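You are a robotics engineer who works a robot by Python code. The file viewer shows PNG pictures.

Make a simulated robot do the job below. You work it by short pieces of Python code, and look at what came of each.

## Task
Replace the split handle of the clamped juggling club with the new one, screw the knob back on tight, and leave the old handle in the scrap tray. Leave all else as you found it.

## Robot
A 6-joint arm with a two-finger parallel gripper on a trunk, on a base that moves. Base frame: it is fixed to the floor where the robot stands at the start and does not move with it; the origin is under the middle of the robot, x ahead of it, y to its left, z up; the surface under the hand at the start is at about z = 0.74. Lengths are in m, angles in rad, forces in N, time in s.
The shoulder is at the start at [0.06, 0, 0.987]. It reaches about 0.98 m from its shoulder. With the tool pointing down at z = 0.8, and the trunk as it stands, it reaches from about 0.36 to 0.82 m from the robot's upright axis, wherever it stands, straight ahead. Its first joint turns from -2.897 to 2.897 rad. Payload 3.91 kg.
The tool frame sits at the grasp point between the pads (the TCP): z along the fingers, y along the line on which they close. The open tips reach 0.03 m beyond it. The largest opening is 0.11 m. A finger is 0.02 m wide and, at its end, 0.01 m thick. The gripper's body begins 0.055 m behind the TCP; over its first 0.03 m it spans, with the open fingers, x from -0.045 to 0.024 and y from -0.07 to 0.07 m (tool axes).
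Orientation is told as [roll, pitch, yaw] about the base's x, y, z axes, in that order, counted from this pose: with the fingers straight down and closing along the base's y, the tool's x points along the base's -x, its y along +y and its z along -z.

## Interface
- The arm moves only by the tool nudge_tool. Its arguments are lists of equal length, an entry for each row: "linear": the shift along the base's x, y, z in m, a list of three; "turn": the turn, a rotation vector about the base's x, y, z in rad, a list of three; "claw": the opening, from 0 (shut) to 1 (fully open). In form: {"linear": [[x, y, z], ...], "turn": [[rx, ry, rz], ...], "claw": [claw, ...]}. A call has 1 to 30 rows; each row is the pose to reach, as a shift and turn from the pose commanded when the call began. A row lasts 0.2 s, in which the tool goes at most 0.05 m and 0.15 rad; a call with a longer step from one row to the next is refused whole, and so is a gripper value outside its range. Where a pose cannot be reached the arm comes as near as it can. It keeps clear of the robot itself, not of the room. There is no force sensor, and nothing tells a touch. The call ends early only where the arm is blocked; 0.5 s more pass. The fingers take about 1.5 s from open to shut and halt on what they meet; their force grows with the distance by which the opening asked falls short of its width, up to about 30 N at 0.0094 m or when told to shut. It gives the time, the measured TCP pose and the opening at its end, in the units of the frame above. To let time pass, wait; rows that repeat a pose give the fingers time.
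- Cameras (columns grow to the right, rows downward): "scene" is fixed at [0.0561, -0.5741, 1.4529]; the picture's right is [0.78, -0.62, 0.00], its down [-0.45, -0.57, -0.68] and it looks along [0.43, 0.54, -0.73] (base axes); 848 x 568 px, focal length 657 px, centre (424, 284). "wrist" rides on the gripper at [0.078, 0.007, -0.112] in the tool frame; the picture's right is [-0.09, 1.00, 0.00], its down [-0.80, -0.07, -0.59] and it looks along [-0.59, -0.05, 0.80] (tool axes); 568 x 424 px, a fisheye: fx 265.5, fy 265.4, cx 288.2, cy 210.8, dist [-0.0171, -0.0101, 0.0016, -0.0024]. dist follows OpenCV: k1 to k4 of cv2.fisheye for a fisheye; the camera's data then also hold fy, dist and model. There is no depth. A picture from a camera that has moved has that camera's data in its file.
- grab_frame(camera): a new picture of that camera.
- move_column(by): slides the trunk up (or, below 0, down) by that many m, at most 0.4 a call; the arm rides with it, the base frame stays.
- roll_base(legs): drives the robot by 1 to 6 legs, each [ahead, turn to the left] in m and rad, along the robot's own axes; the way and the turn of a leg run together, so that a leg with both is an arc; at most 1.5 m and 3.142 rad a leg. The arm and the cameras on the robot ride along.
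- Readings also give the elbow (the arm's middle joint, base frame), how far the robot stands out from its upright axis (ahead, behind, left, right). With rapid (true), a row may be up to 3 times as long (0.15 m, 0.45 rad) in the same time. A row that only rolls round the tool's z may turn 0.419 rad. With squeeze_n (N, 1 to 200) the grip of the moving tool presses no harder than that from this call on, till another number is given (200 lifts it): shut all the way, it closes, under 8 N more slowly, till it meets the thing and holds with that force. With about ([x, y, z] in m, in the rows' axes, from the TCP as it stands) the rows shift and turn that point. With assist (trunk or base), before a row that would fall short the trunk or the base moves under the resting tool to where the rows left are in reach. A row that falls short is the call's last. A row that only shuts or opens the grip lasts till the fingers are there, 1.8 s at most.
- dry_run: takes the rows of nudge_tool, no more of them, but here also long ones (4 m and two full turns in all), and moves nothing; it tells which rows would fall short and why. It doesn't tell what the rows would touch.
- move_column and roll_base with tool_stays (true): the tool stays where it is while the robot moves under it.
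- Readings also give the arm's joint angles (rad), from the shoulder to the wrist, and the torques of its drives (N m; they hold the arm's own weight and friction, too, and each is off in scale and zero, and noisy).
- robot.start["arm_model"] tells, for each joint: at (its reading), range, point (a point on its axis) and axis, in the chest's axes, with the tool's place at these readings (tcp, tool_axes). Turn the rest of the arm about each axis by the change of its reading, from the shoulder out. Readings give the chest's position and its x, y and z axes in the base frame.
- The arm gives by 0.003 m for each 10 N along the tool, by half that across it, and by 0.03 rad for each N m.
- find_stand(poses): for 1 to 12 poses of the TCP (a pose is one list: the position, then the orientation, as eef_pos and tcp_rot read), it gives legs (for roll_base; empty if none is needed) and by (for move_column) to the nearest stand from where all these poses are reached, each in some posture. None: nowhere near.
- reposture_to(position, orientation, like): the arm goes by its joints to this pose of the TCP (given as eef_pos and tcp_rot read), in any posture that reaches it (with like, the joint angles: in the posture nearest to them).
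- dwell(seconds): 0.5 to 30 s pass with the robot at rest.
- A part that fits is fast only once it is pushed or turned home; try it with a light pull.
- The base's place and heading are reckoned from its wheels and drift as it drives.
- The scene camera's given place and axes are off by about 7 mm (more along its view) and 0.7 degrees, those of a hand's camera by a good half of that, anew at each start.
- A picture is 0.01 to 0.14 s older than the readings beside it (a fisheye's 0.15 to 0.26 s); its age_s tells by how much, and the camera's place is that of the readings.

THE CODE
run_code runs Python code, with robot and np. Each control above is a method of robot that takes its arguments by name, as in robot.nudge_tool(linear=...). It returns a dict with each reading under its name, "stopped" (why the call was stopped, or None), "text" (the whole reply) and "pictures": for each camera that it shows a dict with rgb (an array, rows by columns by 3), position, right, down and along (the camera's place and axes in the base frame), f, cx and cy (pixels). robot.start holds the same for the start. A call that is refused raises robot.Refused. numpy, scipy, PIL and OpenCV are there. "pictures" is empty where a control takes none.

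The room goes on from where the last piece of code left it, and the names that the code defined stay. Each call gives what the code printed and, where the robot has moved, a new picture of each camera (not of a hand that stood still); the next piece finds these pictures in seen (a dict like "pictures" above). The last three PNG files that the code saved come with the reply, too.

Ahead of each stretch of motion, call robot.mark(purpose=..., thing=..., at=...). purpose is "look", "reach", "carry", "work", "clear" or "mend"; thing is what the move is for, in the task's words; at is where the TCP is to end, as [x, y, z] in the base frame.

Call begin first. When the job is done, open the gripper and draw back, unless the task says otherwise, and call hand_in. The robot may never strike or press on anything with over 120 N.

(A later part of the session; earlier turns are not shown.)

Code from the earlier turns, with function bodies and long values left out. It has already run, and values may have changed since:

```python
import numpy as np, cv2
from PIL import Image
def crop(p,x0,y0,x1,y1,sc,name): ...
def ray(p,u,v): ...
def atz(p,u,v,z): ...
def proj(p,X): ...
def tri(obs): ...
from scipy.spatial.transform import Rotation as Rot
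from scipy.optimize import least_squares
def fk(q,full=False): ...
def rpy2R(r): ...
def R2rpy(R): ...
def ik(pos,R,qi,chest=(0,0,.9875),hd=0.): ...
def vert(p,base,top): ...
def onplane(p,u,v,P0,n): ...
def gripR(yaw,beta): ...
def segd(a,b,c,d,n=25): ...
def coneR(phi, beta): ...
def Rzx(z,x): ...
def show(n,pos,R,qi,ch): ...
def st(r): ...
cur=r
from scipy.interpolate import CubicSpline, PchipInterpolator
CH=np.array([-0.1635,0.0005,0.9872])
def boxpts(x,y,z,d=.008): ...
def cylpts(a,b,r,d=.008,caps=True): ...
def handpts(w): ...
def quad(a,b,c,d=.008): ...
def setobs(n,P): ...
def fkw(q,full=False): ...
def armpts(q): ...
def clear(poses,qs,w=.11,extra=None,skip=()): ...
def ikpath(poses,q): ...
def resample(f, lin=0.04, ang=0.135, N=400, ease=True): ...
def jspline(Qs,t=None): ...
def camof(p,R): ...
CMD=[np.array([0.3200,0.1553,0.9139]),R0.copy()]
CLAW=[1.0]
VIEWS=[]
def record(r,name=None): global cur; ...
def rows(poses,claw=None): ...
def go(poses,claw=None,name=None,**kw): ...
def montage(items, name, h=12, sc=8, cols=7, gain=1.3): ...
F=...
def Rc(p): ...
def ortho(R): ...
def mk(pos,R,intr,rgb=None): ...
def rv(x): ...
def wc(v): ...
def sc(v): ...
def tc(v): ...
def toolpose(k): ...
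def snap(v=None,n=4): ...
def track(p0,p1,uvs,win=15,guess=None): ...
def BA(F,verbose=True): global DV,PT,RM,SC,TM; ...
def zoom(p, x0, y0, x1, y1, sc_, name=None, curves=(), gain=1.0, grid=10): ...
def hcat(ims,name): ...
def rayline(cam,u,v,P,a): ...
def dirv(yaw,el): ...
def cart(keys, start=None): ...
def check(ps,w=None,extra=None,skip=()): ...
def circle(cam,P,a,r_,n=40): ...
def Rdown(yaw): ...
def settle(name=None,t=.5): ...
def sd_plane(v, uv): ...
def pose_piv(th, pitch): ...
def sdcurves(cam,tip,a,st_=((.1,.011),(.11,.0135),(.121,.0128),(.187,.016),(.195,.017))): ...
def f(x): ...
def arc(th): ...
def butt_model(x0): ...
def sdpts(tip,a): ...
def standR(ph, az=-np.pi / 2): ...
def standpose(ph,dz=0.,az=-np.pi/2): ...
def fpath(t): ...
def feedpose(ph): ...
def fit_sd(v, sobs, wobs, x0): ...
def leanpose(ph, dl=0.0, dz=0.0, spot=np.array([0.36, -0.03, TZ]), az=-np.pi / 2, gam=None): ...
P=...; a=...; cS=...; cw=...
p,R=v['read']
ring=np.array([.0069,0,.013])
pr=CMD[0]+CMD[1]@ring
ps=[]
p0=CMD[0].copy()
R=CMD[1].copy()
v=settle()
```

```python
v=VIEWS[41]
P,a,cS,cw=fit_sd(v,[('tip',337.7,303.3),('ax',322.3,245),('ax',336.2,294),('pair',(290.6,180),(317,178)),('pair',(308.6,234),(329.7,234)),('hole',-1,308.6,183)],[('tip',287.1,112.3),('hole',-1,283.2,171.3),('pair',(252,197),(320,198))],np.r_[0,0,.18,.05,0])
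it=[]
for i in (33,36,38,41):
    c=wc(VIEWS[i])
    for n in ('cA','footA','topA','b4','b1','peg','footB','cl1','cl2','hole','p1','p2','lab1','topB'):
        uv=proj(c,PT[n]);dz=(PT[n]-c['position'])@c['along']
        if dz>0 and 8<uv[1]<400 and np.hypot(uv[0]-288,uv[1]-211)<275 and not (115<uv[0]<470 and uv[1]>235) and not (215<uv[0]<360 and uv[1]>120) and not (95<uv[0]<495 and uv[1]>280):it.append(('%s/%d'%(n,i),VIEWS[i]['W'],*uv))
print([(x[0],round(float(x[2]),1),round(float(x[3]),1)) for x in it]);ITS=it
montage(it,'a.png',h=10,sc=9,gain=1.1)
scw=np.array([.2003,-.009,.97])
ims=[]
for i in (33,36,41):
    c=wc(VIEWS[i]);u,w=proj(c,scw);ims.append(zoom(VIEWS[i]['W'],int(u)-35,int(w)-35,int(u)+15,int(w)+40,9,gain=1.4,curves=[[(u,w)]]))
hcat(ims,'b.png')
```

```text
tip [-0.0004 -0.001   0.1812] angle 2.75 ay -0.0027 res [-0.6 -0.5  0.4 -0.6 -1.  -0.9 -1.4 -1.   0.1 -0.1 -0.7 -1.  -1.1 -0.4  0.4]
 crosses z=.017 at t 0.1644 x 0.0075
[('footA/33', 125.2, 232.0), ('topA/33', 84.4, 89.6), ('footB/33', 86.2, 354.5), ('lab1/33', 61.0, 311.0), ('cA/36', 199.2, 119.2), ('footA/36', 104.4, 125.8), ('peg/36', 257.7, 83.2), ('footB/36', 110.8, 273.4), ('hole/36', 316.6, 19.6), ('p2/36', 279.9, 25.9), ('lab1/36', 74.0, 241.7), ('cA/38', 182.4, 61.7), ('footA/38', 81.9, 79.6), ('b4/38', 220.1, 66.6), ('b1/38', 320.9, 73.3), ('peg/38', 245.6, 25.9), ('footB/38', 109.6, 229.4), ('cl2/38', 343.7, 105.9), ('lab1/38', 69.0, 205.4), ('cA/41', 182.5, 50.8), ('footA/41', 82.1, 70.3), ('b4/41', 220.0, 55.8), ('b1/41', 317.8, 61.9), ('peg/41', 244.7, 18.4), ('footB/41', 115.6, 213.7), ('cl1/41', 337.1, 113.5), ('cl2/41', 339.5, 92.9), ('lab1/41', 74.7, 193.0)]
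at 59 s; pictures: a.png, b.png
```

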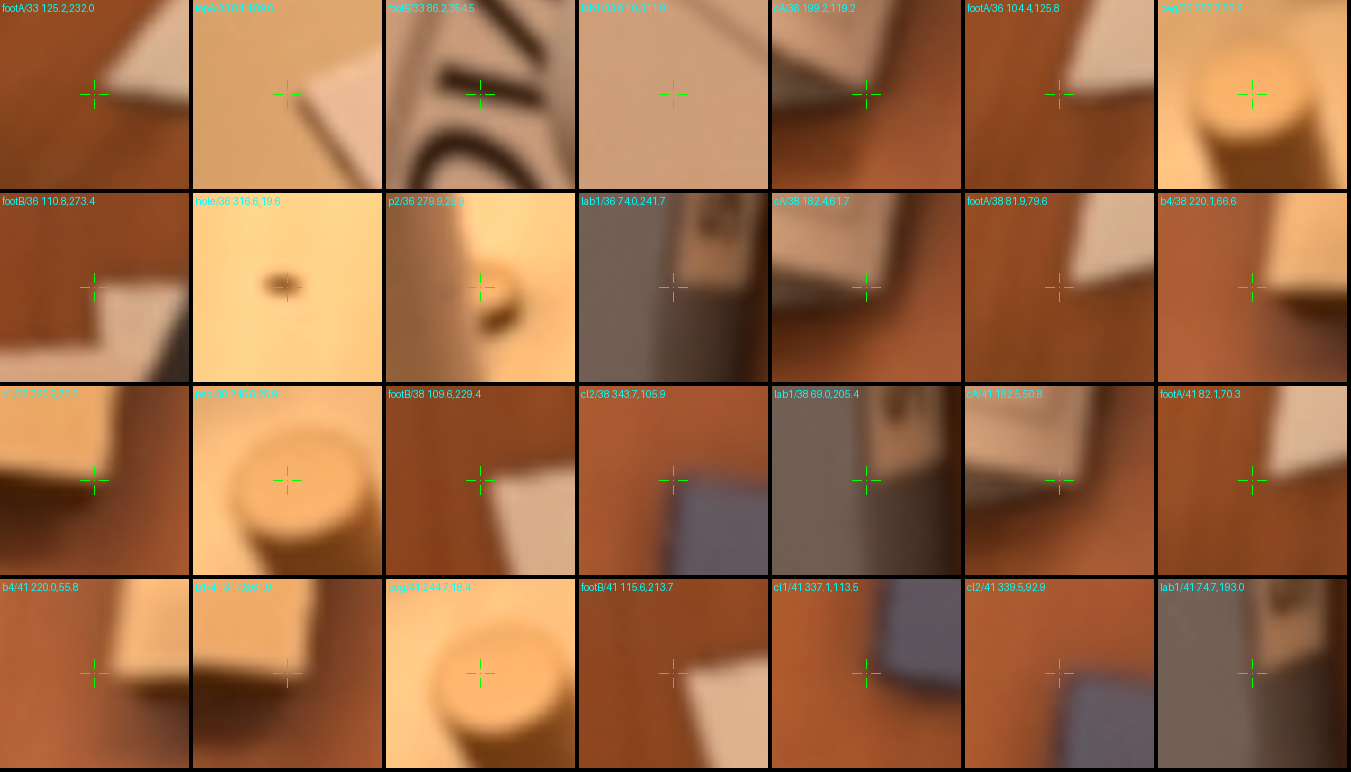

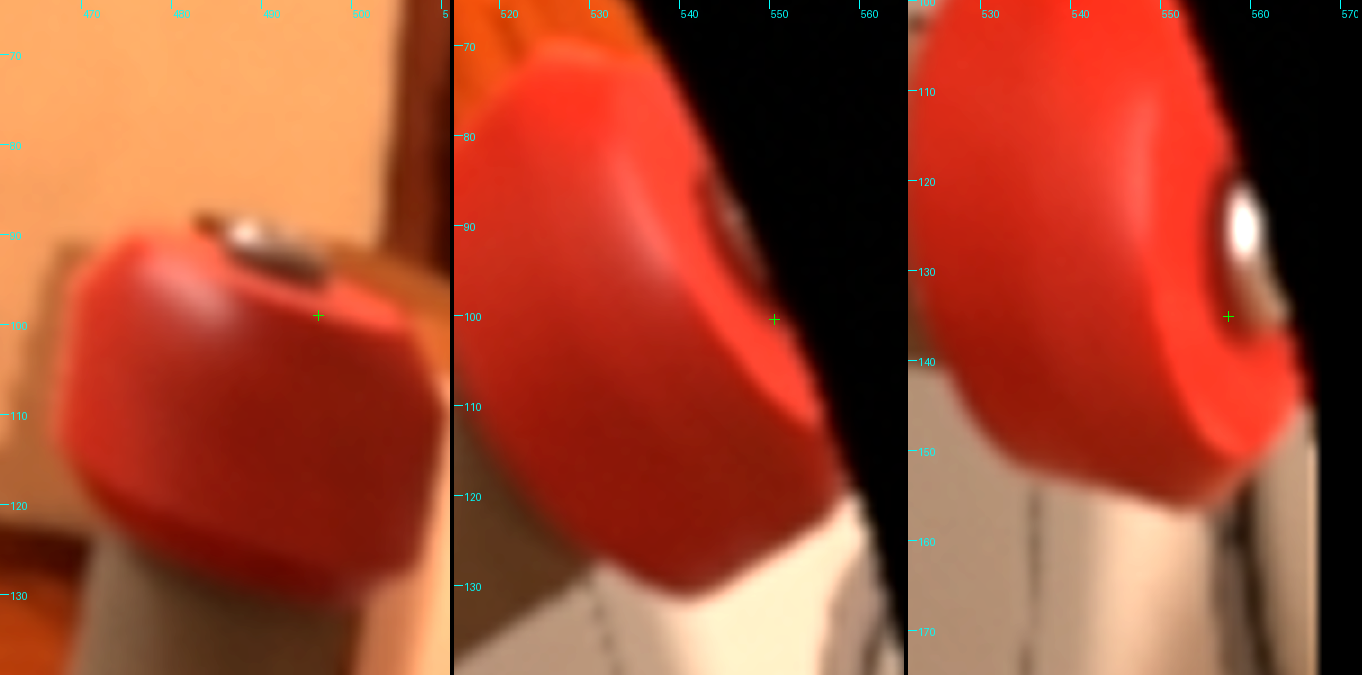

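```python
offs={'footA/33':(.8,-.2),'topA/33':(1.4,-.3),'cA/36':(0,0),'footA/36':(.7,0),'peg/36':(0,-.4),'footB/36':(.3,-.3),'hole/36':(-.5,-.3),'lab1/36':(.5,0),
'cA/38':(1.5,0),'footA/38':(1.3,-.1),'b4/38':(1.6,.2),'b1/38':(1.4,-.2),'peg/38':(1.3,.4),'footB/38':(1.2,-.4),'cl2/38':(.7,-.9),'lab1/38':(.8,-.3),
'cA/41':(2.2,.4),'footA/41':(1.8,-.1),'b4/41':(2,.4),'b1/41':(2,.2),'peg/41':(1.9,.5),'footB/41':(1.6,-.2),'cl1/41':(1.5,0),'cl2/41':(1.2,-.2),'lab1/41':(1,-.2)}
for l,_,u,w in ITS:
    if l in offs:n,k=l.split('/');F[n][k]=(u+offs[l][0],w+offs[l][1])
for n,uv in dict(b1=(233.2,25.2),hole=(33.2,106.8),p1=(28.2,161.6),p2=(56.4,156.1),peg=(171.4,170.8)).items():F[n]['10']=uv
for n,uv in dict(cA=(418.7,197.9),footA=(369.4,67.7),footB=(190,133.6),lab1=(216.5,74.7),peg=(491.3,278.8)).items():F[n]['8']=uv
F['screw']={'S':(191.0,231.8),'33':(491.8,90.7),'41':(562.5,127.5)}
for k in ('tc','cB2','lab2'):F.pop(k,None)
C=BA(F,verbose=True)
print(np.mean([ (v['read'][0]-fkw(v['q'])[0]) for v in VIEWS],0)*1000,np.std([ (v['read'][0]-fkw(v['q'])[0]) for v in VIEWS],0)*1000)
```

```text
cost 50.0930794500843 300 140 lag [0.0032 0.0244]
mount [-4.6713  2.8946  5.738   0.9681 -0.9707 -2.4319] sd [1.3941 1.183  1.4739 0.3427 0.2918 0.4029]
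scene [  7.1824   5.8063 -11.055    9.7481  -7.9762  -2.1103] sd [2.0297 2.4913 1.5584 1.9799 2.4676 1.9998]
0 [ 0.4 -0.5  1.8  0.6  0.1 -0.3]
1 [-0.1 -0.1 -0.1 -0.1 -0.2  0.1]
10 [ 0.4  0.4 -0.9 -0.3  0.7  0.2]
2 [ 1.4  0.8  0.1  0.2  0.1 -1.2]
3 [-0.   0.  -0.  -0.1 -0.1 -0.2]
33 [-0.7 -0.6 -0.2 -0.3  0.6  0.3]
36 [-0.1 -0.1 -0.4 -0.3  0.1  0. ]
38 [-0.3 -0.6  0.5  0.1  0.1  0.5]
4 [-0.5 -0.  -0.3  0.1 -0.7  0.2]
41 [-0.3 -1.3  0.7  0.7 -0.4  0.4]
8 [-0.3  0.6 -0.6 -0.5 -0.3 -0.2]
A [ 0.1  1.6  1.  -1.7  1.9  0.3]
cA [ 0.4842 -0.1268  0.7446] [0.5 0.5 0.8] {'S': (0.1, -0.1), 'A': (-0.0, 0.2), '1': (0.4, 0.1), '2': (-0.2, 0.8), '4': (0.4, 0.3), '36': (0.3, -0.0), '38': (-0.1, 0.0), '41': (-0.3, -0.2), '8': (0.0, -0.3)}
footA [ 0.6718 -0.1593  0.7435] [1.9 1.3 1.6] {'A': (0.2, -0.2), '1': (-0.0, -0.1), '2': (0.3, 0.3), '4': (0.0, -0.1), '33': (-0.0, -0.2), '36': (-0.4, 0.1), '38': (-0.2, -0.0), '41': (-0.3, -0.0), '8': (0.2, 0.2)}
topA [ 0.6312 -0.154   1.0037] [0.9 0.8 0.6] {'S': (-0.0, 0.1), '1': (-0.1, -0.1), '33': (-0.3, -0.0)}
b4 [ 0.431  -0.1035  0.7577] [0.5 0.7 1.2] {'A': (-0.2, -0.2), '0': (0.2, -0.3), '1': (-0.2, 0.4), '2': (0.1, 0.1), '38': (-0.2, -0.2), '41': (-0.0, -0.1)}
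b1 [ 0.3185 -0.0824  0.7564] [0.4 0.4 0.8] {'S': (-0.2, 0.1), 'A': (-0.0, -0.0), '0': (-0.2, 0.1), '2': (-0.2, -0.1), '38': (-0.2, -0.0), '41': (-0.3, 0.0), '10': (0.0, -0.3)}
peg [ 0.3912 -0.1271  0.806 ] [0.3 0.5 0.6] {'S': (0.1, -0.1), 'A': (0.0, 0.0), '0': (0.1, -0.3), '2': (0.3, 0.1), '4': (-0.1, -0.2), '36': (0.1, 0.2), '38': (0.1, -0.4), '41': (0.1, -0.2), '10': (0.1, 0.3), '8': (0.0, 0.1)}
tip [ 0.6452 -0.0324  0.7449] [1.1 0.5 1.1] {'S': (-0.1, 0.3), '1': (-0.1, 0.1), '2': (-0.1, 0.1), '4': (0.1, -0.2)}
footB [0.6334 0.0818 0.7449] [1.3 0.6 1.3] {'S': (0.1, -0.1), '1': (0.1, -0.2), '4': (-0.0, -0.1), '36': (0.1, -0.0), '38': (-0.1, 0.1), '41': (-0.2, 0.0), '8': (-0.0, 0.2)}
cl1 [ 0.2995 -0.0194  0.7443] [0.4 0.4 0.8] {'S': (-0.1, -0.1), '0': (0.1, -0.1), '1': (0.0, -0.1), '2': (-0.1, -0.3), '41': (0.0, 0.1)}
cl2 [ 0.2948 -0.0451  0.7444] [0.4 0.5 0.9] {'S': (0.4, 0.1), '0': (-0.2, 0.2), '1': (0.0, -0.1), '38': (0.2, 0.4), '41': (0.1, 0.2)}
hole [ 0.3035 -0.2927  0.7566] [0.6 0.9 0.9] {'S': (0.1, -0.1), '0': (-0.0, -0.1), '36': (0.1, -0.1), '10': (0.1, -0.1)}
b3 [ 0.2682 -0.3468  0.7552] [0.8 1.1 1.3] {'S': (-0.1, 0.1), '0': (0.2, 0.6)}
p2 [ 0.3626 -0.274   0.7637] [0.6 0.9 0.9] {'S': (0.1, -0.0), '0': (0.0, 0.1), '10': (-0.0, -0.1)}
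p1 [ 0.3516 -0.3325  0.7636] [0.7 1.  0.9] {'S': (0.0, 0.0), '0': (0.2, 0.1), '10': (-0.1, -0.0)}
cB [0.4441 0.0746 0.7435] [0.6 0.5 1. ] {'S': (-0.7, 0.4), 'A': (-0.0, 0.3), '0': (0.1, 0.3)}
topB [0.5938 0.0809 1.004 ] [1.3 0.9 0.7] {'S': (-0.1, -0.2), '2': (0.2, -0.1)}
lab1 [0.7001 0.0357 0.7648] [1.4 0.5 1.1] {'S': (0.2, -0.4), '2': (0.2, -0.0), '1': (-0.2, -0.0), '4': (-0.0, 0.2), '36': (-0.2, -0.1), '38': (0.2, 0.1), '41': (0.3, 0.1), '8': (0.1, -0.0)}
screw [ 0.1998 -0.0146  0.9742] [0.7 0.6 0.6] {'S': (0.2, -0.1), '33': (0.3, 0.0), '41': (0.0, -0.1)}
[(0.0, -1.2), (0.4, 0.6), (-0.5, -0.6), (-1.1, 1.1), (0.6, -0.5), (-1.5, -0.3), (0.9, -0.8), (-1.0, 0.2), (0.4, -0.7), (-0.3, 0.2), (-0.4, 0.1), (-0.3, 0.3), (1.0, -0.3), (-0.1, 1.2)]
[ 0.7955  0.5035 -0.0581] [0.7474 0.6868 0.6521]
at 59 s; pictures: none, as the robot has not moved
```

```python
CH=CH+[.0008,.0005,0]
SCREW=PT['screw'].copy();club=SCREW.copy()
setobs('club',np.vstack([cylpts([.2,-.0146,.7],[.2,-.0146,.95],.015,.005),cylpts([.2,-.0146,.948],[.2,-.0146,.974],.019,.005),cylpts([.2,-.0146,.5],[.2,-.0146,.715],.042)]))
TIP=np.array([-.0004,-.0008,.1812]);AX=np.array([-np.sin(.048),0,np.cos(.048)])
def tippose(tipw,yaw): R=Rdown(yaw);return np.array(tipw)-R@TIP,R
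Y0=-2.82
pe,Re=tippose(SCREW+[0,0,.010],Y0)
qa,_=ik(CMD[0],CMD[1],cur['joint angles'],CH);qb,e=ik(pe,Re,[0,-.2,0,2,0,1.3,2.8],CH);print(qa,qb,e)
cs=jspline([qa,qb]);tp=PchipInterpolator([0,.3,.55,.8,1],[CMD[0]+CMD[1]@TIP,[.345,-.02,.88],[.29,-.016,.985],SCREW+[.012,0,.032],SCREW+[0,0,.010]])
def fpath(t):
    R=fkw(cs(t))[1] if t<1 else Re;return tp(t)-R@TIP,R
ps=resample(fpath,ang=.146,lin=.04);Q=check(ps,.032,sdpts(TIP,AX))
d=robot.dry_run(**rows(ps,0.));print(d['text']);assert 'every row' in d['text']
robot.mark(purpose='carry',thing='screwdriver',at=pe.tolist())
v=go(ps,0.0,'over screw');v=settle()
def look_tip(v,name='a.png',at=None):
    at=SCREW if at is None else at
    p,R=v['read'];c=wc(v);u,w=proj(tc(v),TIP);us,ws=proj(SC,at)
    print('pred tip W',proj(tc(v),TIP),'screw W',proj(c,at),'tip S',proj(SC,p+R@TIP),'screw S',proj(SC,at))
    hcat([zoom(v['W'],int(u)-25,int(w)-28,int(u)+25,int(w)+22,14,gain=1.3,grid=5),zoom(v['S'],int(us)-25,int(ws)-30,int(us)+25,int(ws)+20,14,gain=1.5,grid=5)],name)
look_tip(v)
```

```text
[-0.2035  0.3562  0.      1.9595 -0.3953  0.9321 -1.1128] [ 0.0532 -0.2643  0.      1.9717 -0.0001  1.4344  2.7668] 6.020825878434708e-13
rows 32 ikerr 0.0 qmin [-0.2  -0.26  0.    1.73 -0.39  0.95 -1.05] qmax [ 0.05  0.35  0.    1.97 -0.    1.51  2.77] maxstep [0.02 0.03 0.   0.02 0.02 0.04 0.13]
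{('hand', 'club'): (0.01, 31), ('hand', 'board'): (0.062, 0), ('hand', 'table'): (0.026, 0)}
Traceback (most recent call last):
  File "code49", line 14, in <module>
    d=robot.dry_run(**rows(ps,0.));print(d['text']);assert 'every row' in d['text']
Refused: linear must be a list of 1 to 30 entries
at 59 s; pictures: none, as the robot has not moved
```

```python
def look_tip(v,name='a.png',at=None):
    at=SCREW if at is None else at
    p,R=v['read'];c=wc(v);u,w=proj(tc(v),TIP);us,ws=proj(SC,at)
    print('pred tip W',proj(tc(v),TIP),'screw W',proj(c,at),'tip S',proj(SC,p+R@TIP),'screw S',proj(SC,at))
    hcat([zoom(v['W'],int(u)-25,int(w)-28,int(u)+25,int(w)+22,14,gain=1.3,grid=5),zoom(v['S'],int(us)-25,int(ws)-30,int(us)+25,int(ws)+20,14,gain=1.5,grid=5)],name)
ps=resample(fpath,ang=.148,lin=.049);print(len(ps))
if len(ps)>30:
    ps=resample(fpath,ang=.26,lin=.04);kw=dict(rapid=True)
else: kw={}
Q=check(ps,.032,sdpts(TIP,AX))
d=robot.dry_run(**rows(ps,0.));print(d['text']);assert 'every row' in d['text']
robot.mark(purpose='carry',thing='screwdriver',at=pe.tolist())
v=go(ps,0.0,'over screw',**kw);v=settle()
look_tip(v)
```

```text
31
rows 18 ikerr 0.0 qmin [-0.2  -0.26  0.    1.73 -0.38  0.96 -1.  ] qmax [ 0.05  0.34  0.    1.97 -0.    1.51  2.77] maxstep [0.03 0.06 0.   0.04 0.03 0.07 0.24]
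{('hand', 'board'): (0.064, 0), ('hand', 'table'): (0.031, 0), ('hand', 'club'): (0.01, 17)}
would fall short: row 13, 14, 15, 16, 17, 18 (row 13: joint 6 at its end (1 is at the shoulder); short by 0.006 m and 1.466 rad; another posture of the arm reaches the last pose; with assist the robot looks for a place from which the rows are in reach)
Traceback (most recent call last):
  File "code50", line 12, in <module>
    d=robot.dry_run(**rows(ps,0.));print(d['text']);assert 'every row' in d['text']
                                                           ^^^^^^^^^^^^^^^^^^^^^^^^
AssertionError
at 59 s; pictures: scene, wrist
```

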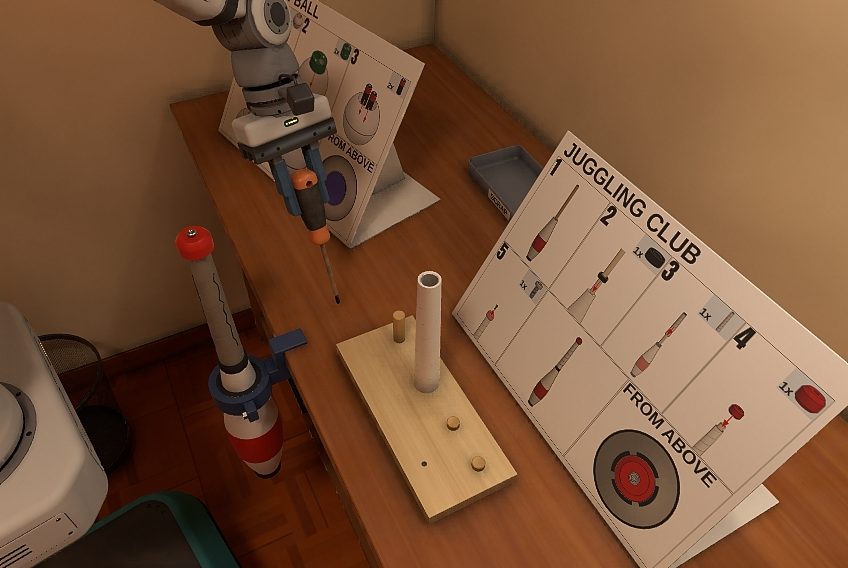

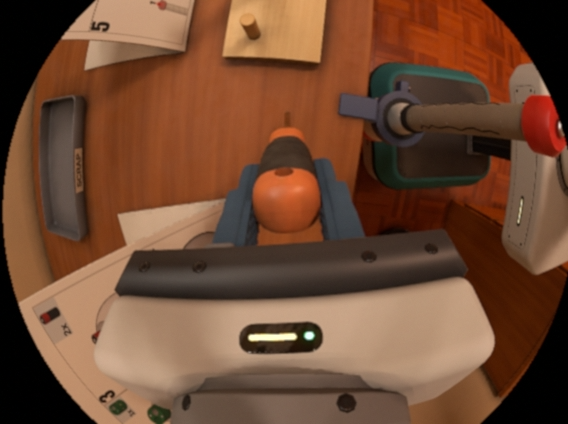

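```python
def rows(poses,claw=None):
    n=len(poses)
    cl=[CLAW[0]]*n if claw is None else (list(np.linspace(CLAW[0],claw,n+1)[1:]) if np.isscalar(claw) else list(claw))
    T=[];prev=np.zeros(3)
    for p,R in poses:
        w=Rot.from_matrix(R@CMD[1].T).as_rotvec();nw=np.linalg.norm(w)
        if nw>1e-9:w=min([w*(1+2*np.pi*k/nw) for k in (-1,0,1)],key=lambda x:np.linalg.norm(x-prev))
        T.append(w.tolist());prev=w
    return dict(linear=[(p-CMD[0]).tolist() for p,R in poses],turn=T,claw=[float(c) for c in cl])
def safe(ps,claw=None):
    d=robot.dry_run(**rows(ps,claw));print(d['text']);assert 'every row' in d['text']
safe(ps,0.)
robot.mark(purpose='carry',thing='screwdriver',at=pe.tolist())
v=go(ps,0.0,'over screw',rapid=True);v=settle()
look_tip(v)
```

```text
every row is in reach
#42 over screw t 62.5 stop None cmd [ 0.2005 -0.0152  1.1654] err mm [-0.1  0.9 -0.3] mrad [-1.6 -1.6 -1. ] w 0.0312 q [0.052, -0.265, 0.0, 1.974, -0.002, 1.431, 2.772] tau [0.03, -4.09, 0.38, -8.11, 0.13, -0.04, 0.04] chz 0.988
#43 None t 63.0 stop None cmd [ 0.2005 -0.0152  1.1654] err mm [ 0.2  1.  -0.3] mrad [-2.8 -1.   3. ] w 0.0312 q [0.051, -0.265, 0.0, 1.974, -0.002, 1.431, 2.768] tau [-0.64, -3.39, 0.01, -8.4, -0.02, 0.03, -0.07] chz 0.988
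pred tip W [286.3999 111.2108] screw W [286.6983 109.5173] tip S [189.1247 224.5683] screw S [191.1614 231.7229]
at 63 s; pictures: scene, wrist, a.png
```

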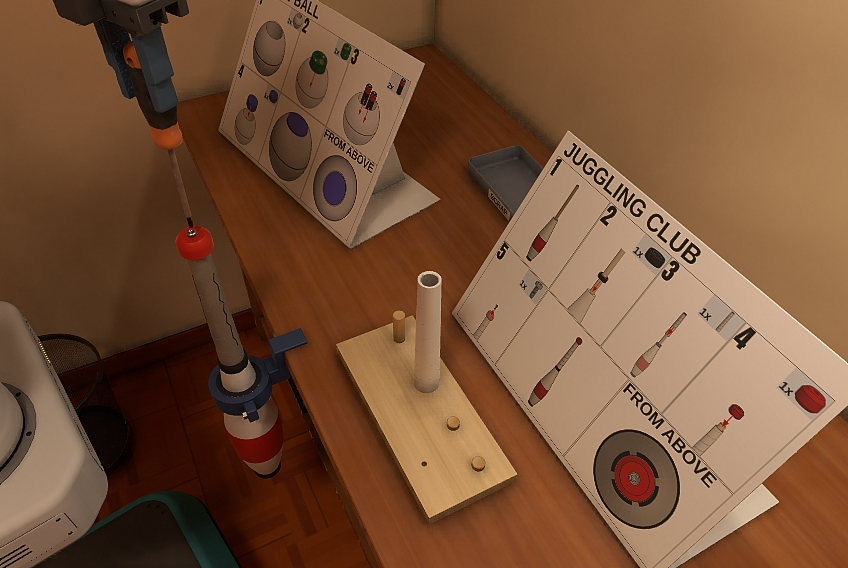

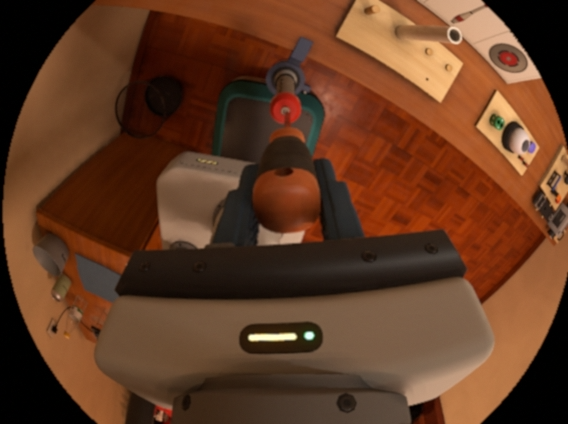

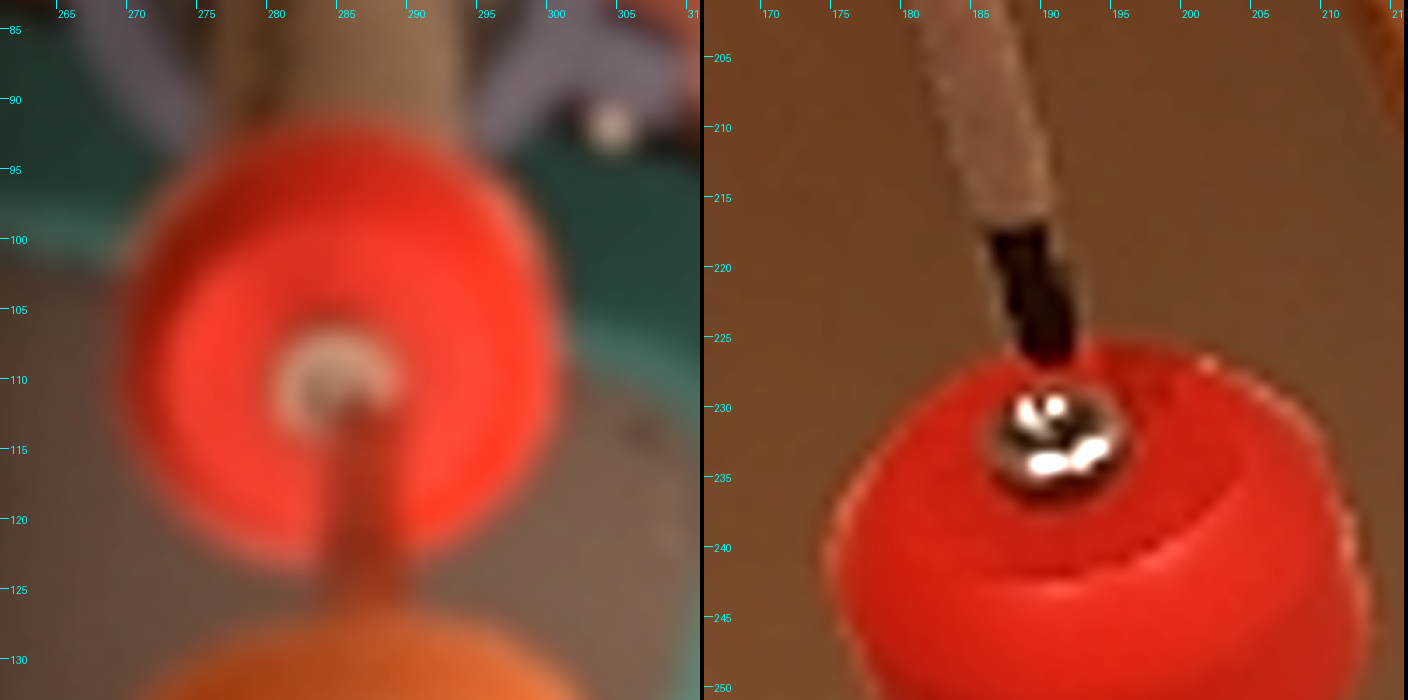

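```python
def rel(v,wt,ws,st_,ss,at=None,wS=1.,wW=1.):
    # 3D offset of one point from another, from their pixel differences in both cameras
    at=SCREW if at is None else at;c=wc(v)
    f=lambda d:np.r_[wW*(proj(c,at+d)-proj(c,at)-(np.array(wt)-ws)),wS*(proj(SC,at+d)-proj(SC,at)-(np.array(st_)-ss))]
    r=least_squares(f,np.zeros(3),x_scale=.001);print('offset mm',r.x*1000,'res px',r.fun.round(2));return r.x
v=VIEWS[-1]
for wy in (112.2,112.8,113.4):d=rel(v,(286.6,wy),(284.9,110.6),(190.6,226.2),(191,231.8))
v=snap(n=12)
look_tip(v)
```

```text
offset mm [ 0.9181 -1.7954  8.7688] res px [ 0.06 -0.08 -0.08  0.  ]
offset mm [ 0.6117 -2.0512  9.0997] res px [ 0.21 -0.31 -0.33  0.01]
offset mm [ 0.3059 -2.3068  9.4308] res px [ 0.37 -0.54 -0.57  0.02]
pred tip W [286.3999 111.2108] screw W [286.6983 109.5173] tip S [189.1247 224.5683] screw S [191.1614 231.7229]
at 63 s; pictures: a.png
```

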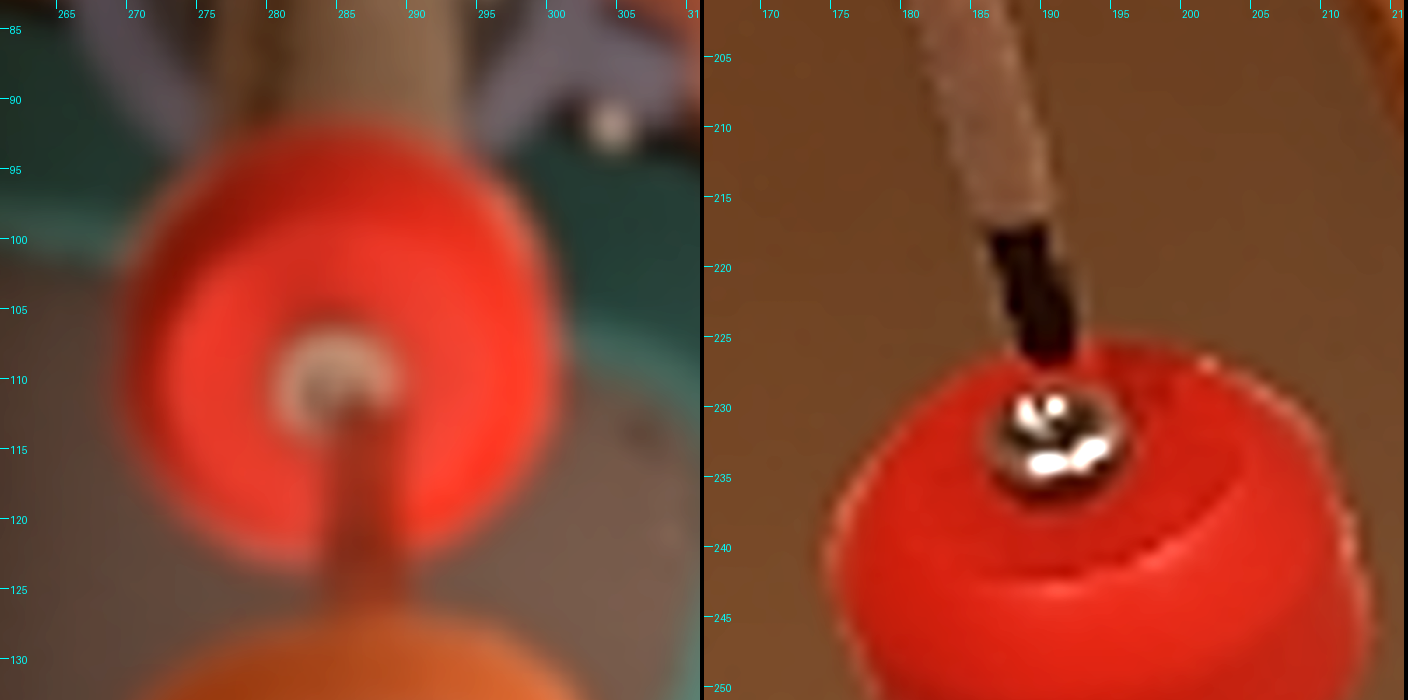

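```python
AIM=SCREW+[-.0009,.0018,.0013]
robot.mark(purpose='work',thing='knob screw',at=tippose(AIM-[0,0,.002],Y0)[0].tolist())
v=go([tippose(AIM+[0,0,z],Y0) for z in (.005,.002,0,-.002)],0.0,'seat');v=settle();look_tip(v)
```

```text
#44 seat t 64.0 stop None cmd [ 0.1996 -0.0134  1.1547] err mm [-0.1  0.9  0.7] mrad [-0.9 -0.3  5. ] w 0.0312 q [0.045, -0.265, 0.0, 1.998, -0.002, 1.408, 2.773] tau [0.22, -2.23, 0.66, -7.0, -0.05, -0.08, 0.02] chz 0.9869
#45 None t 64.5 stop None cmd [ 0.1996 -0.0134  1.1547] err mm [0.4 0.8 0.7] mrad [-0.6  1.9  1. ] w 0.0312 q [0.045, -0.264, 0.0, 1.997, 0.0, 1.41, 2.773] tau [-0.11, -3.0, -0.03, -7.19, 0.0, -0.17, -0.02] chz 0.9868
pred tip W [286.3999 111.2108] screw W [288.6999 111.0427] tip S [189.4949 230.8329] screw S [191.1614 231.7229]
at 65 s; pictures: scene, wrist, a.png
```

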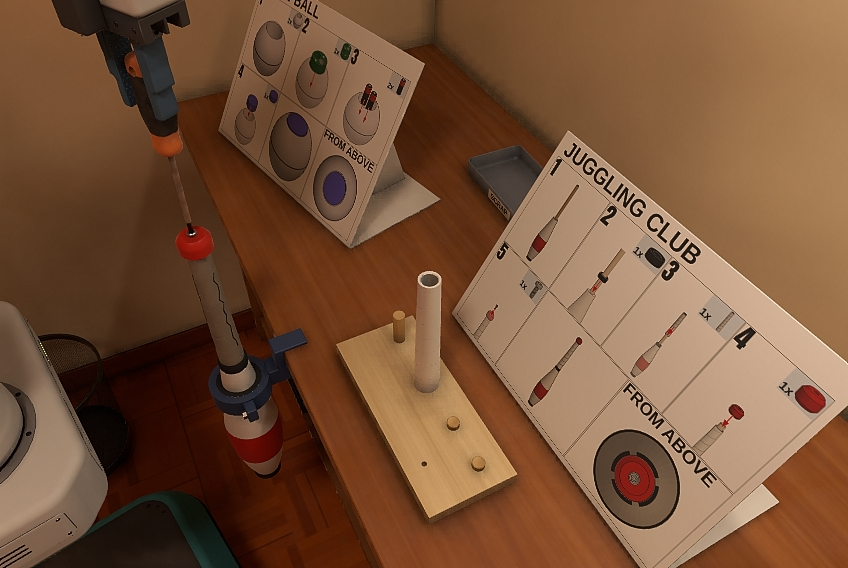

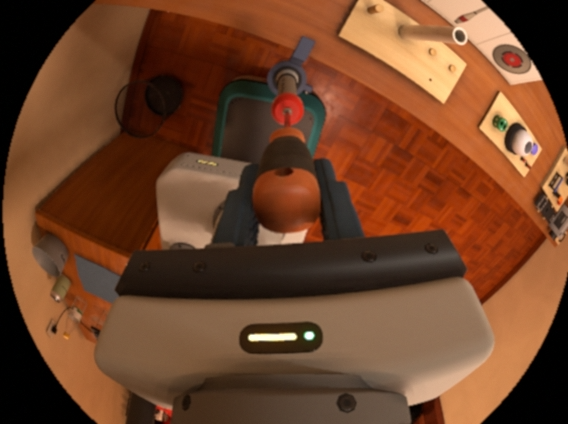

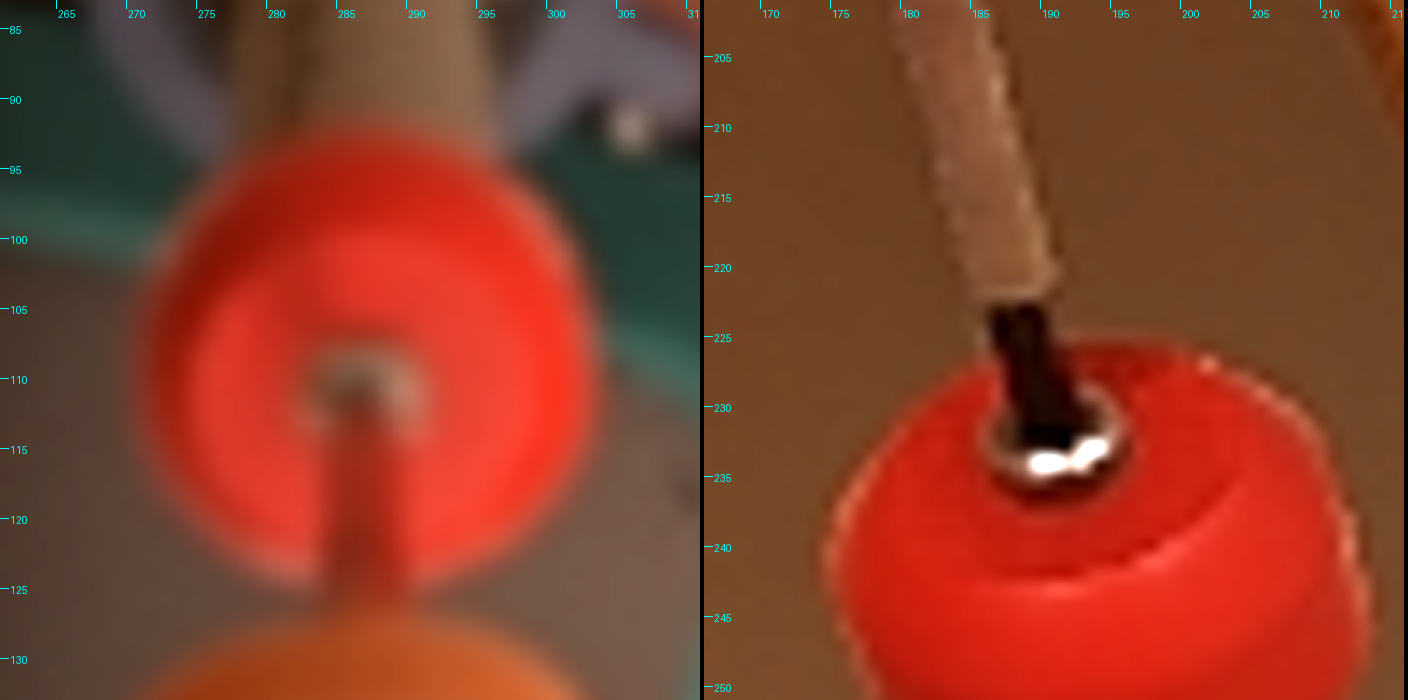

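```python
YAW=[Y0]
def tipdepth(v):
    # height of the steel/black boundary of the bit in the scene picture (px row)
    g=v['S']['rgb'].astype(float).sum(2);best=[]
    col=np.array([g[y,186:192].min() for y in range(205,232)]);hi=np.median([g[y,183:189].mean() for y in range(207,212)]);lo=col.min()
    th=(np.median(col[:6])+lo)/2;i=int(np.argmax(col<th));return 205+i-1+(col[i-1]-th)/(col[i-1]-col[i])
def strip(vs,name='a.png',sc_=9):
    A=[zoom(v['S'],176,208,208,244,sc_,gain=1.5,grid=5) for v in vs];B=[zoom(v['W'],250,95,322,240,4,gain=1.2,grid=0) for v in vs]
    M=Image.new('RGB',(sum(i.width+4 for i in A),A[0].height+B[0].height+4));x=0
    for a_,b_ in zip(A,B):M.paste(a_,(x,0));M.paste(b_,(x,A[0].height+4));x+=a_.width+4
    M.save(name)
def turn(dy,z,n=None,z0=None,name='turn'):
    n=n or int(np.ceil(abs(dy)/.14));ys=YAW[0]+dy*np.arange(1,n+1)/n;zs=np.linspace(z if z0 is None else z0,z,n+1)[1:]
    v=go([tippose(AIM+[0,0,zz],y) for y,zz in zip(ys,zs)],0.0,name);YAW[0]=float(ys[-1]);return v
print(tipdepth(VIEWS[43]),tipdepth(VIEWS[45]))
robot.mark(purpose='work',thing='knob screw',at=tippose(AIM-[0,0,.004],Y0)[0].tolist())
vs=[VIEWS[45]]
go([tippose(AIM-[0,0,.005],Y0)],0.0,'press');vs.append(snap());print(tipdepth(vs[-1]))
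for i in range(3):
    v=turn(.26,-.005);snap();vs.append(v);print(tipdepth(v))
    if abs(v['w']-.0312)>.0008 or abs(v['tau'][6])>.7:break
strip(vs)
```

```text
217.05833333333334 222.53826530612244
#46 press t 65.0 stop None cmd [ 0.1996 -0.0134  1.1517] err mm [-0.2  0.8  3.7] mrad [-0.3 -2.2  5. ] w 0.0312 q [0.045, -0.265, 0.0, 1.998, 0.0, 1.407, 2.772] tau [-0.2, -0.99, -0.27, -3.84, 0.0, -0.24, 0.0] chz 0.9869
222.49484536082474
#47 turn t 65.8 stop None cmd [ 0.1997 -0.0132  1.1517] err mm [-0.5  0.5  3.6] mrad [ 0.5 -0.8 -0. ] w 0.0312 q [0.047, -0.267, 0.0, 2.0, 0.0, 1.407, 2.512] tau [-0.97, -1.67, 0.27, -3.79, 0.06, 0.0, 0.08] chz 0.9868
222.53863636363636
#48 turn t 66.5 stop None cmd [ 0.1998 -0.013   1.1517] err mm [0.  0.3 3.6] mrad [ 0.7 -0.7  1. ] w 0.0312 q [0.047, -0.264, 0.0, 1.997, 0.002, 1.41, 2.251] tau [-0.49, -1.58, -0.04, -3.91, -0.08, -0.14, 0.03] chz 0.9868
222.29924242424244
#49 turn t 67.2 stop None cmd [ 0.1998 -0.0128  1.1517] err mm [-0.6 -0.1  3.7] mrad [ 4.  -0.9  3. ] w 0.0312 q [0.049, -0.265, 0.0, 1.998, 0.003, 1.408, 1.988] tau [-0.02, -0.67, -0.2, -4.58, -0.09, -0.26, 0.1] chz 0.9868
222.0952380952381
at 67 s; pictures: scene, wrist, a.png
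```

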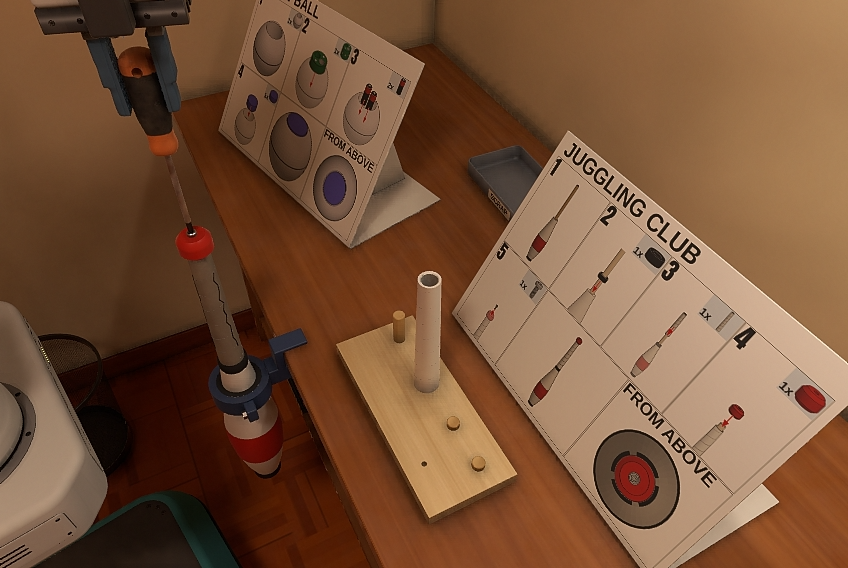

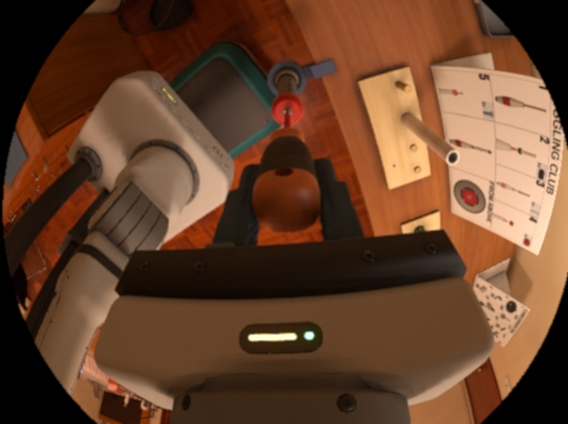

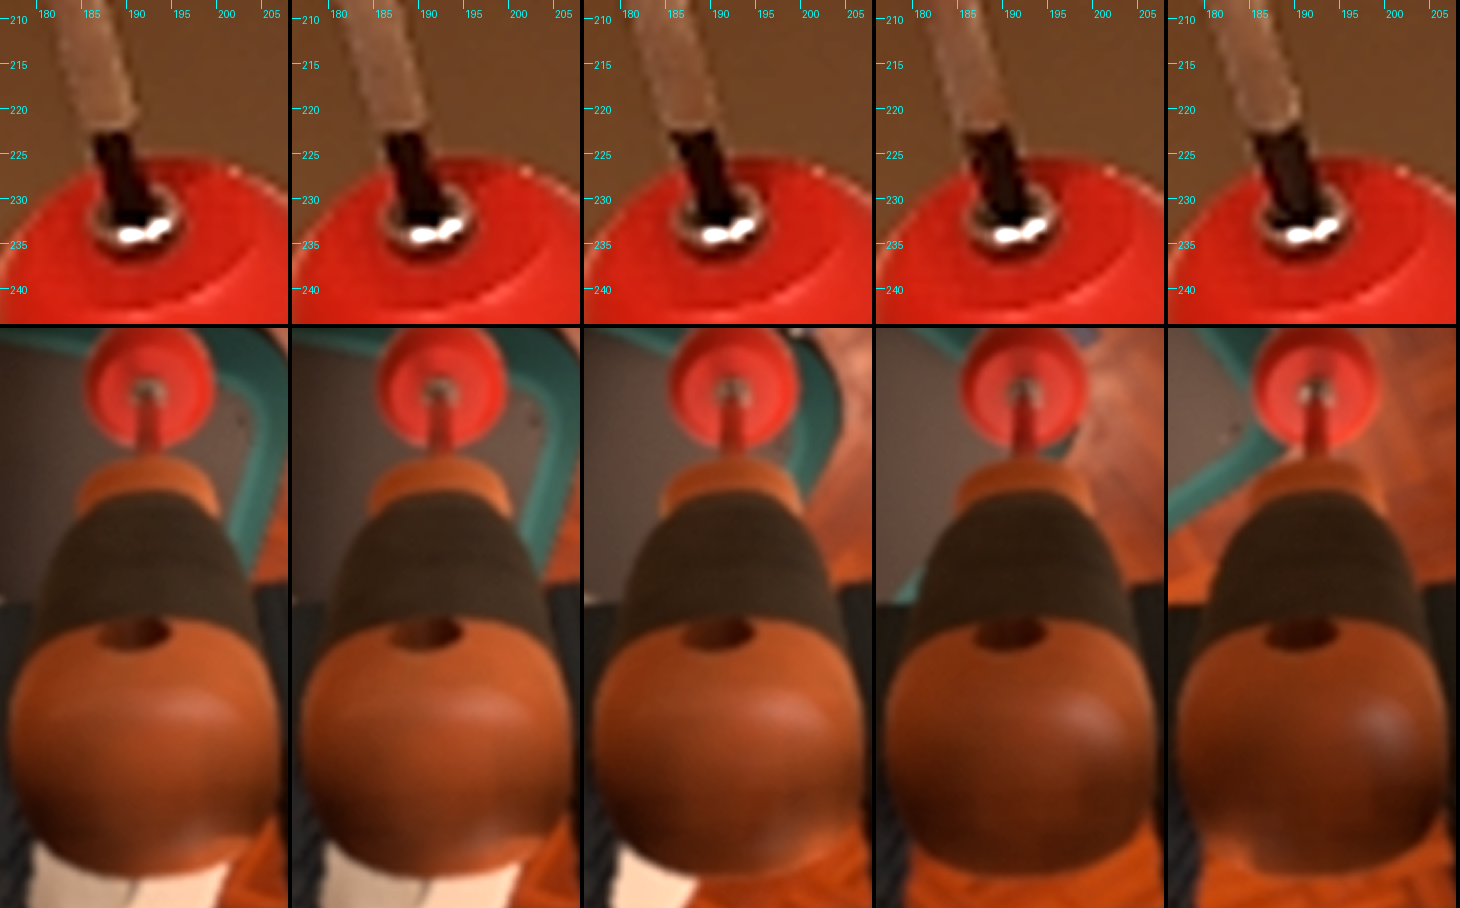

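```python
vs=[]
for i in range(4):
    v=turn(.28,-.005);snap();vs.append(v);print(tipdepth(v))
    if abs(v['w']-.0312)>.0008 or abs(v['tau'][6])>.7:break
strip(vs)
```

```text
#50 turn t 68.0 stop None cmd [ 0.1998 -0.0125  1.1517] err mm [-1.4 -2.2  4.1] mrad [ 3.7 -1.7 -5. ] w 0.0312 q [0.051, -0.267, 0.0, 2.0, 0.003, 1.407, 1.714] tau [-0.08, -2.7, 0.26, -5.88, 0.06, 0.01, 0.03] chz 0.9867
222.453125
#51 turn t 68.8 stop None cmd [ 0.1997 -0.0123  1.1517] err mm [-0.7 -0.7  2.9] mrad [0.9 1.1 0. ] w 0.0312 q [0.045, -0.265, 0.0, 2.0, 0.0, 1.408, 1.438] tau [0.25, -1.8, 0.45, -5.11, 0.08, -0.09, -0.01] chz 0.9868
222.81989247311827
#52 turn t 69.6 stop None cmd [ 0.1995 -0.0121  1.1517] err mm [-0.5 -0.8  3. ] mrad [-0.2  3.2  1. ] w 0.0312 q [0.045, -0.264, 0.0, 2.0, -0.002, 1.41, 1.155] tau [-0.08, -1.92, 0.44, -4.89, 0.06, -0.3, 0.07] chz 0.9868
223.34821428571428
#53 turn t 70.3 stop None cmd [ 0.1993 -0.012   1.1517] err mm [-1.1 -0.9  3. ] mrad [-2.6 -3.2  0. ] w 0.0312 q [0.045, -0.269, 0.0, 2.002, -0.002, 1.407, 0.876] tau [-0.45, -2.21, 0.86, -4.87, 0.05, -0.1, 0.09] chz 0.9868
223.41847826086956
at 70 s; pictures: scene, wrist, a.png
```

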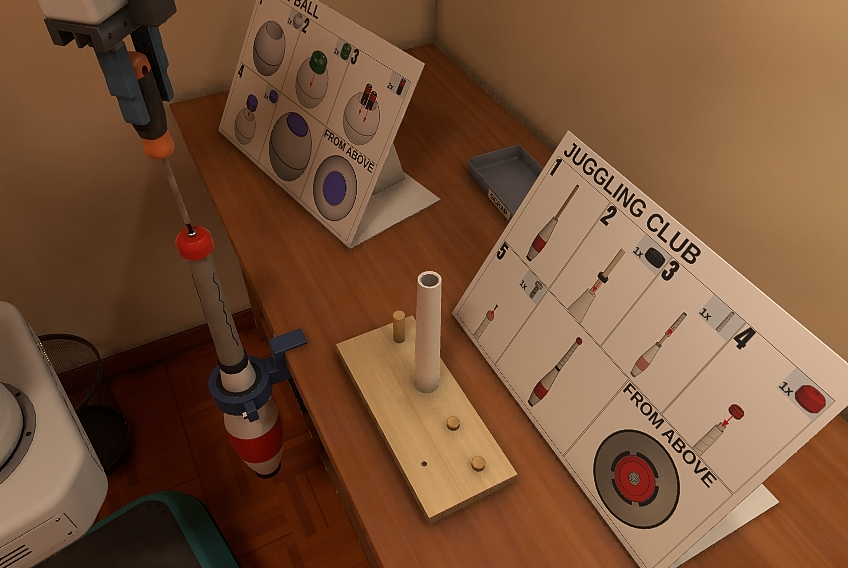

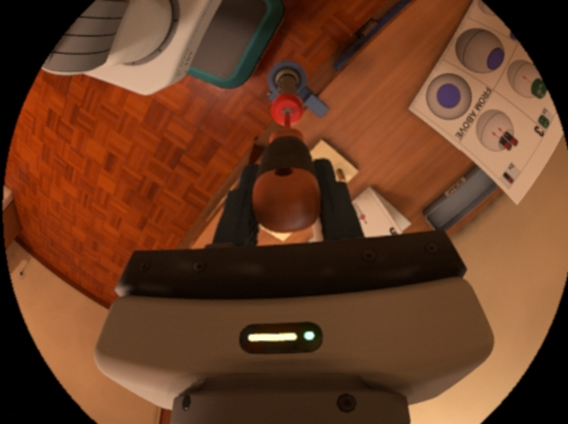

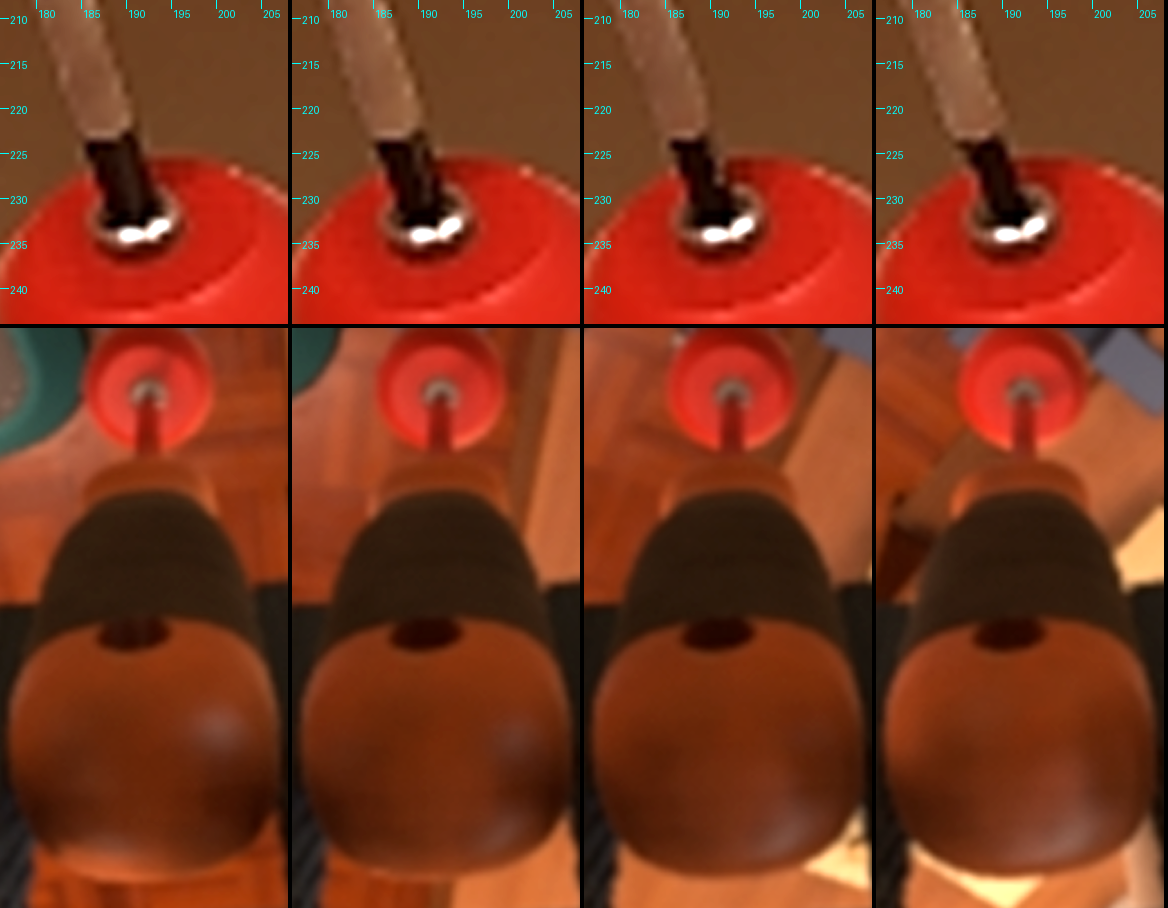

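```python
def headrow(v):
    g=v['S']['rgb'].astype(float);w=np.clip(g[212:240,186:197,2]-90,0,None);yy,xx=np.mgrid[212:240,186:197]
    return round(float((w*yy).sum()/w.sum()),2),round(float((w*xx).sum()/w.sum()),2)
print([headrow(VIEWS[i]) for i in range(45,54)])
def roll(dy,z0,z1=None,step=.36,name='roll',dxy=(0,0)):
    # pure roll about the tool's z with the tool centre over the screw
    p=AIM+[dxy[0],dxy[1],TIP[2]+z0];ps=[];y=YAW[0];sg=np.sign(dy)
    if np.linalg.norm(p-CMD[0])>1e-5:y+=sg*.1;ps.append((p,Rdown(y)))
    rem=YAW[0]+dy-y;n=int(np.ceil(abs(rem)/step))+1;w=np.ones(n);w[0]=w[-1]=.5
    for u in np.cumsum(w)/w.sum():ps.append((p,Rdown(y+rem*u)))
    v=go(ps,0.0,name);YAW[0]+=dy;return v
vs=[VIEWS[-1]]
v=roll(1.9,-.005);vs.append(snap());print(headrow(v),tipdepth(v))
v=roll(2.86-YAW[0],-.005);vs.append(snap());print(headrow(v),tipdepth(v))
strip(vs)
```

```text
[(233.66, 192.03), (233.66, 192.03), (233.66, 192.03), (233.66, 192.02), (233.67, 192.02), (233.67, 192.02), (233.6, 192.09), (233.58, 192.1), (233.57, 192.1)]
#54 roll t 72.1 stop None cmd [ 0.1989 -0.0128  1.1517] err mm [-0.4  0.2  3.7] mrad [-5.  -0.3 -2. ] w 0.0312 q [0.045, -0.265, 0.0, 2.0, -0.003, 1.408, -1.021] tau [-0.4, -0.95, 0.61, -4.57, 0.18, -0.14, 0.02] chz 0.9868
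(233.53, 192.01) 223.4825
#55 roll t 73.9 stop None cmd [ 0.1989 -0.0128  1.1517] err mm [-0.8 -0.1  4. ] mrad [ 0.5 -5.4 -2. ] w 0.0312 q [0.049, -0.271, 0.0, 2.002, 0.002, 1.403, -2.908] tau [-0.05, -1.37, 0.24, -4.04, 0.23, 0.18, -0.05] chz 0.9868
(233.38, 191.78) 222.34375
at 74 s; pictures: scene, wrist, a.png
```

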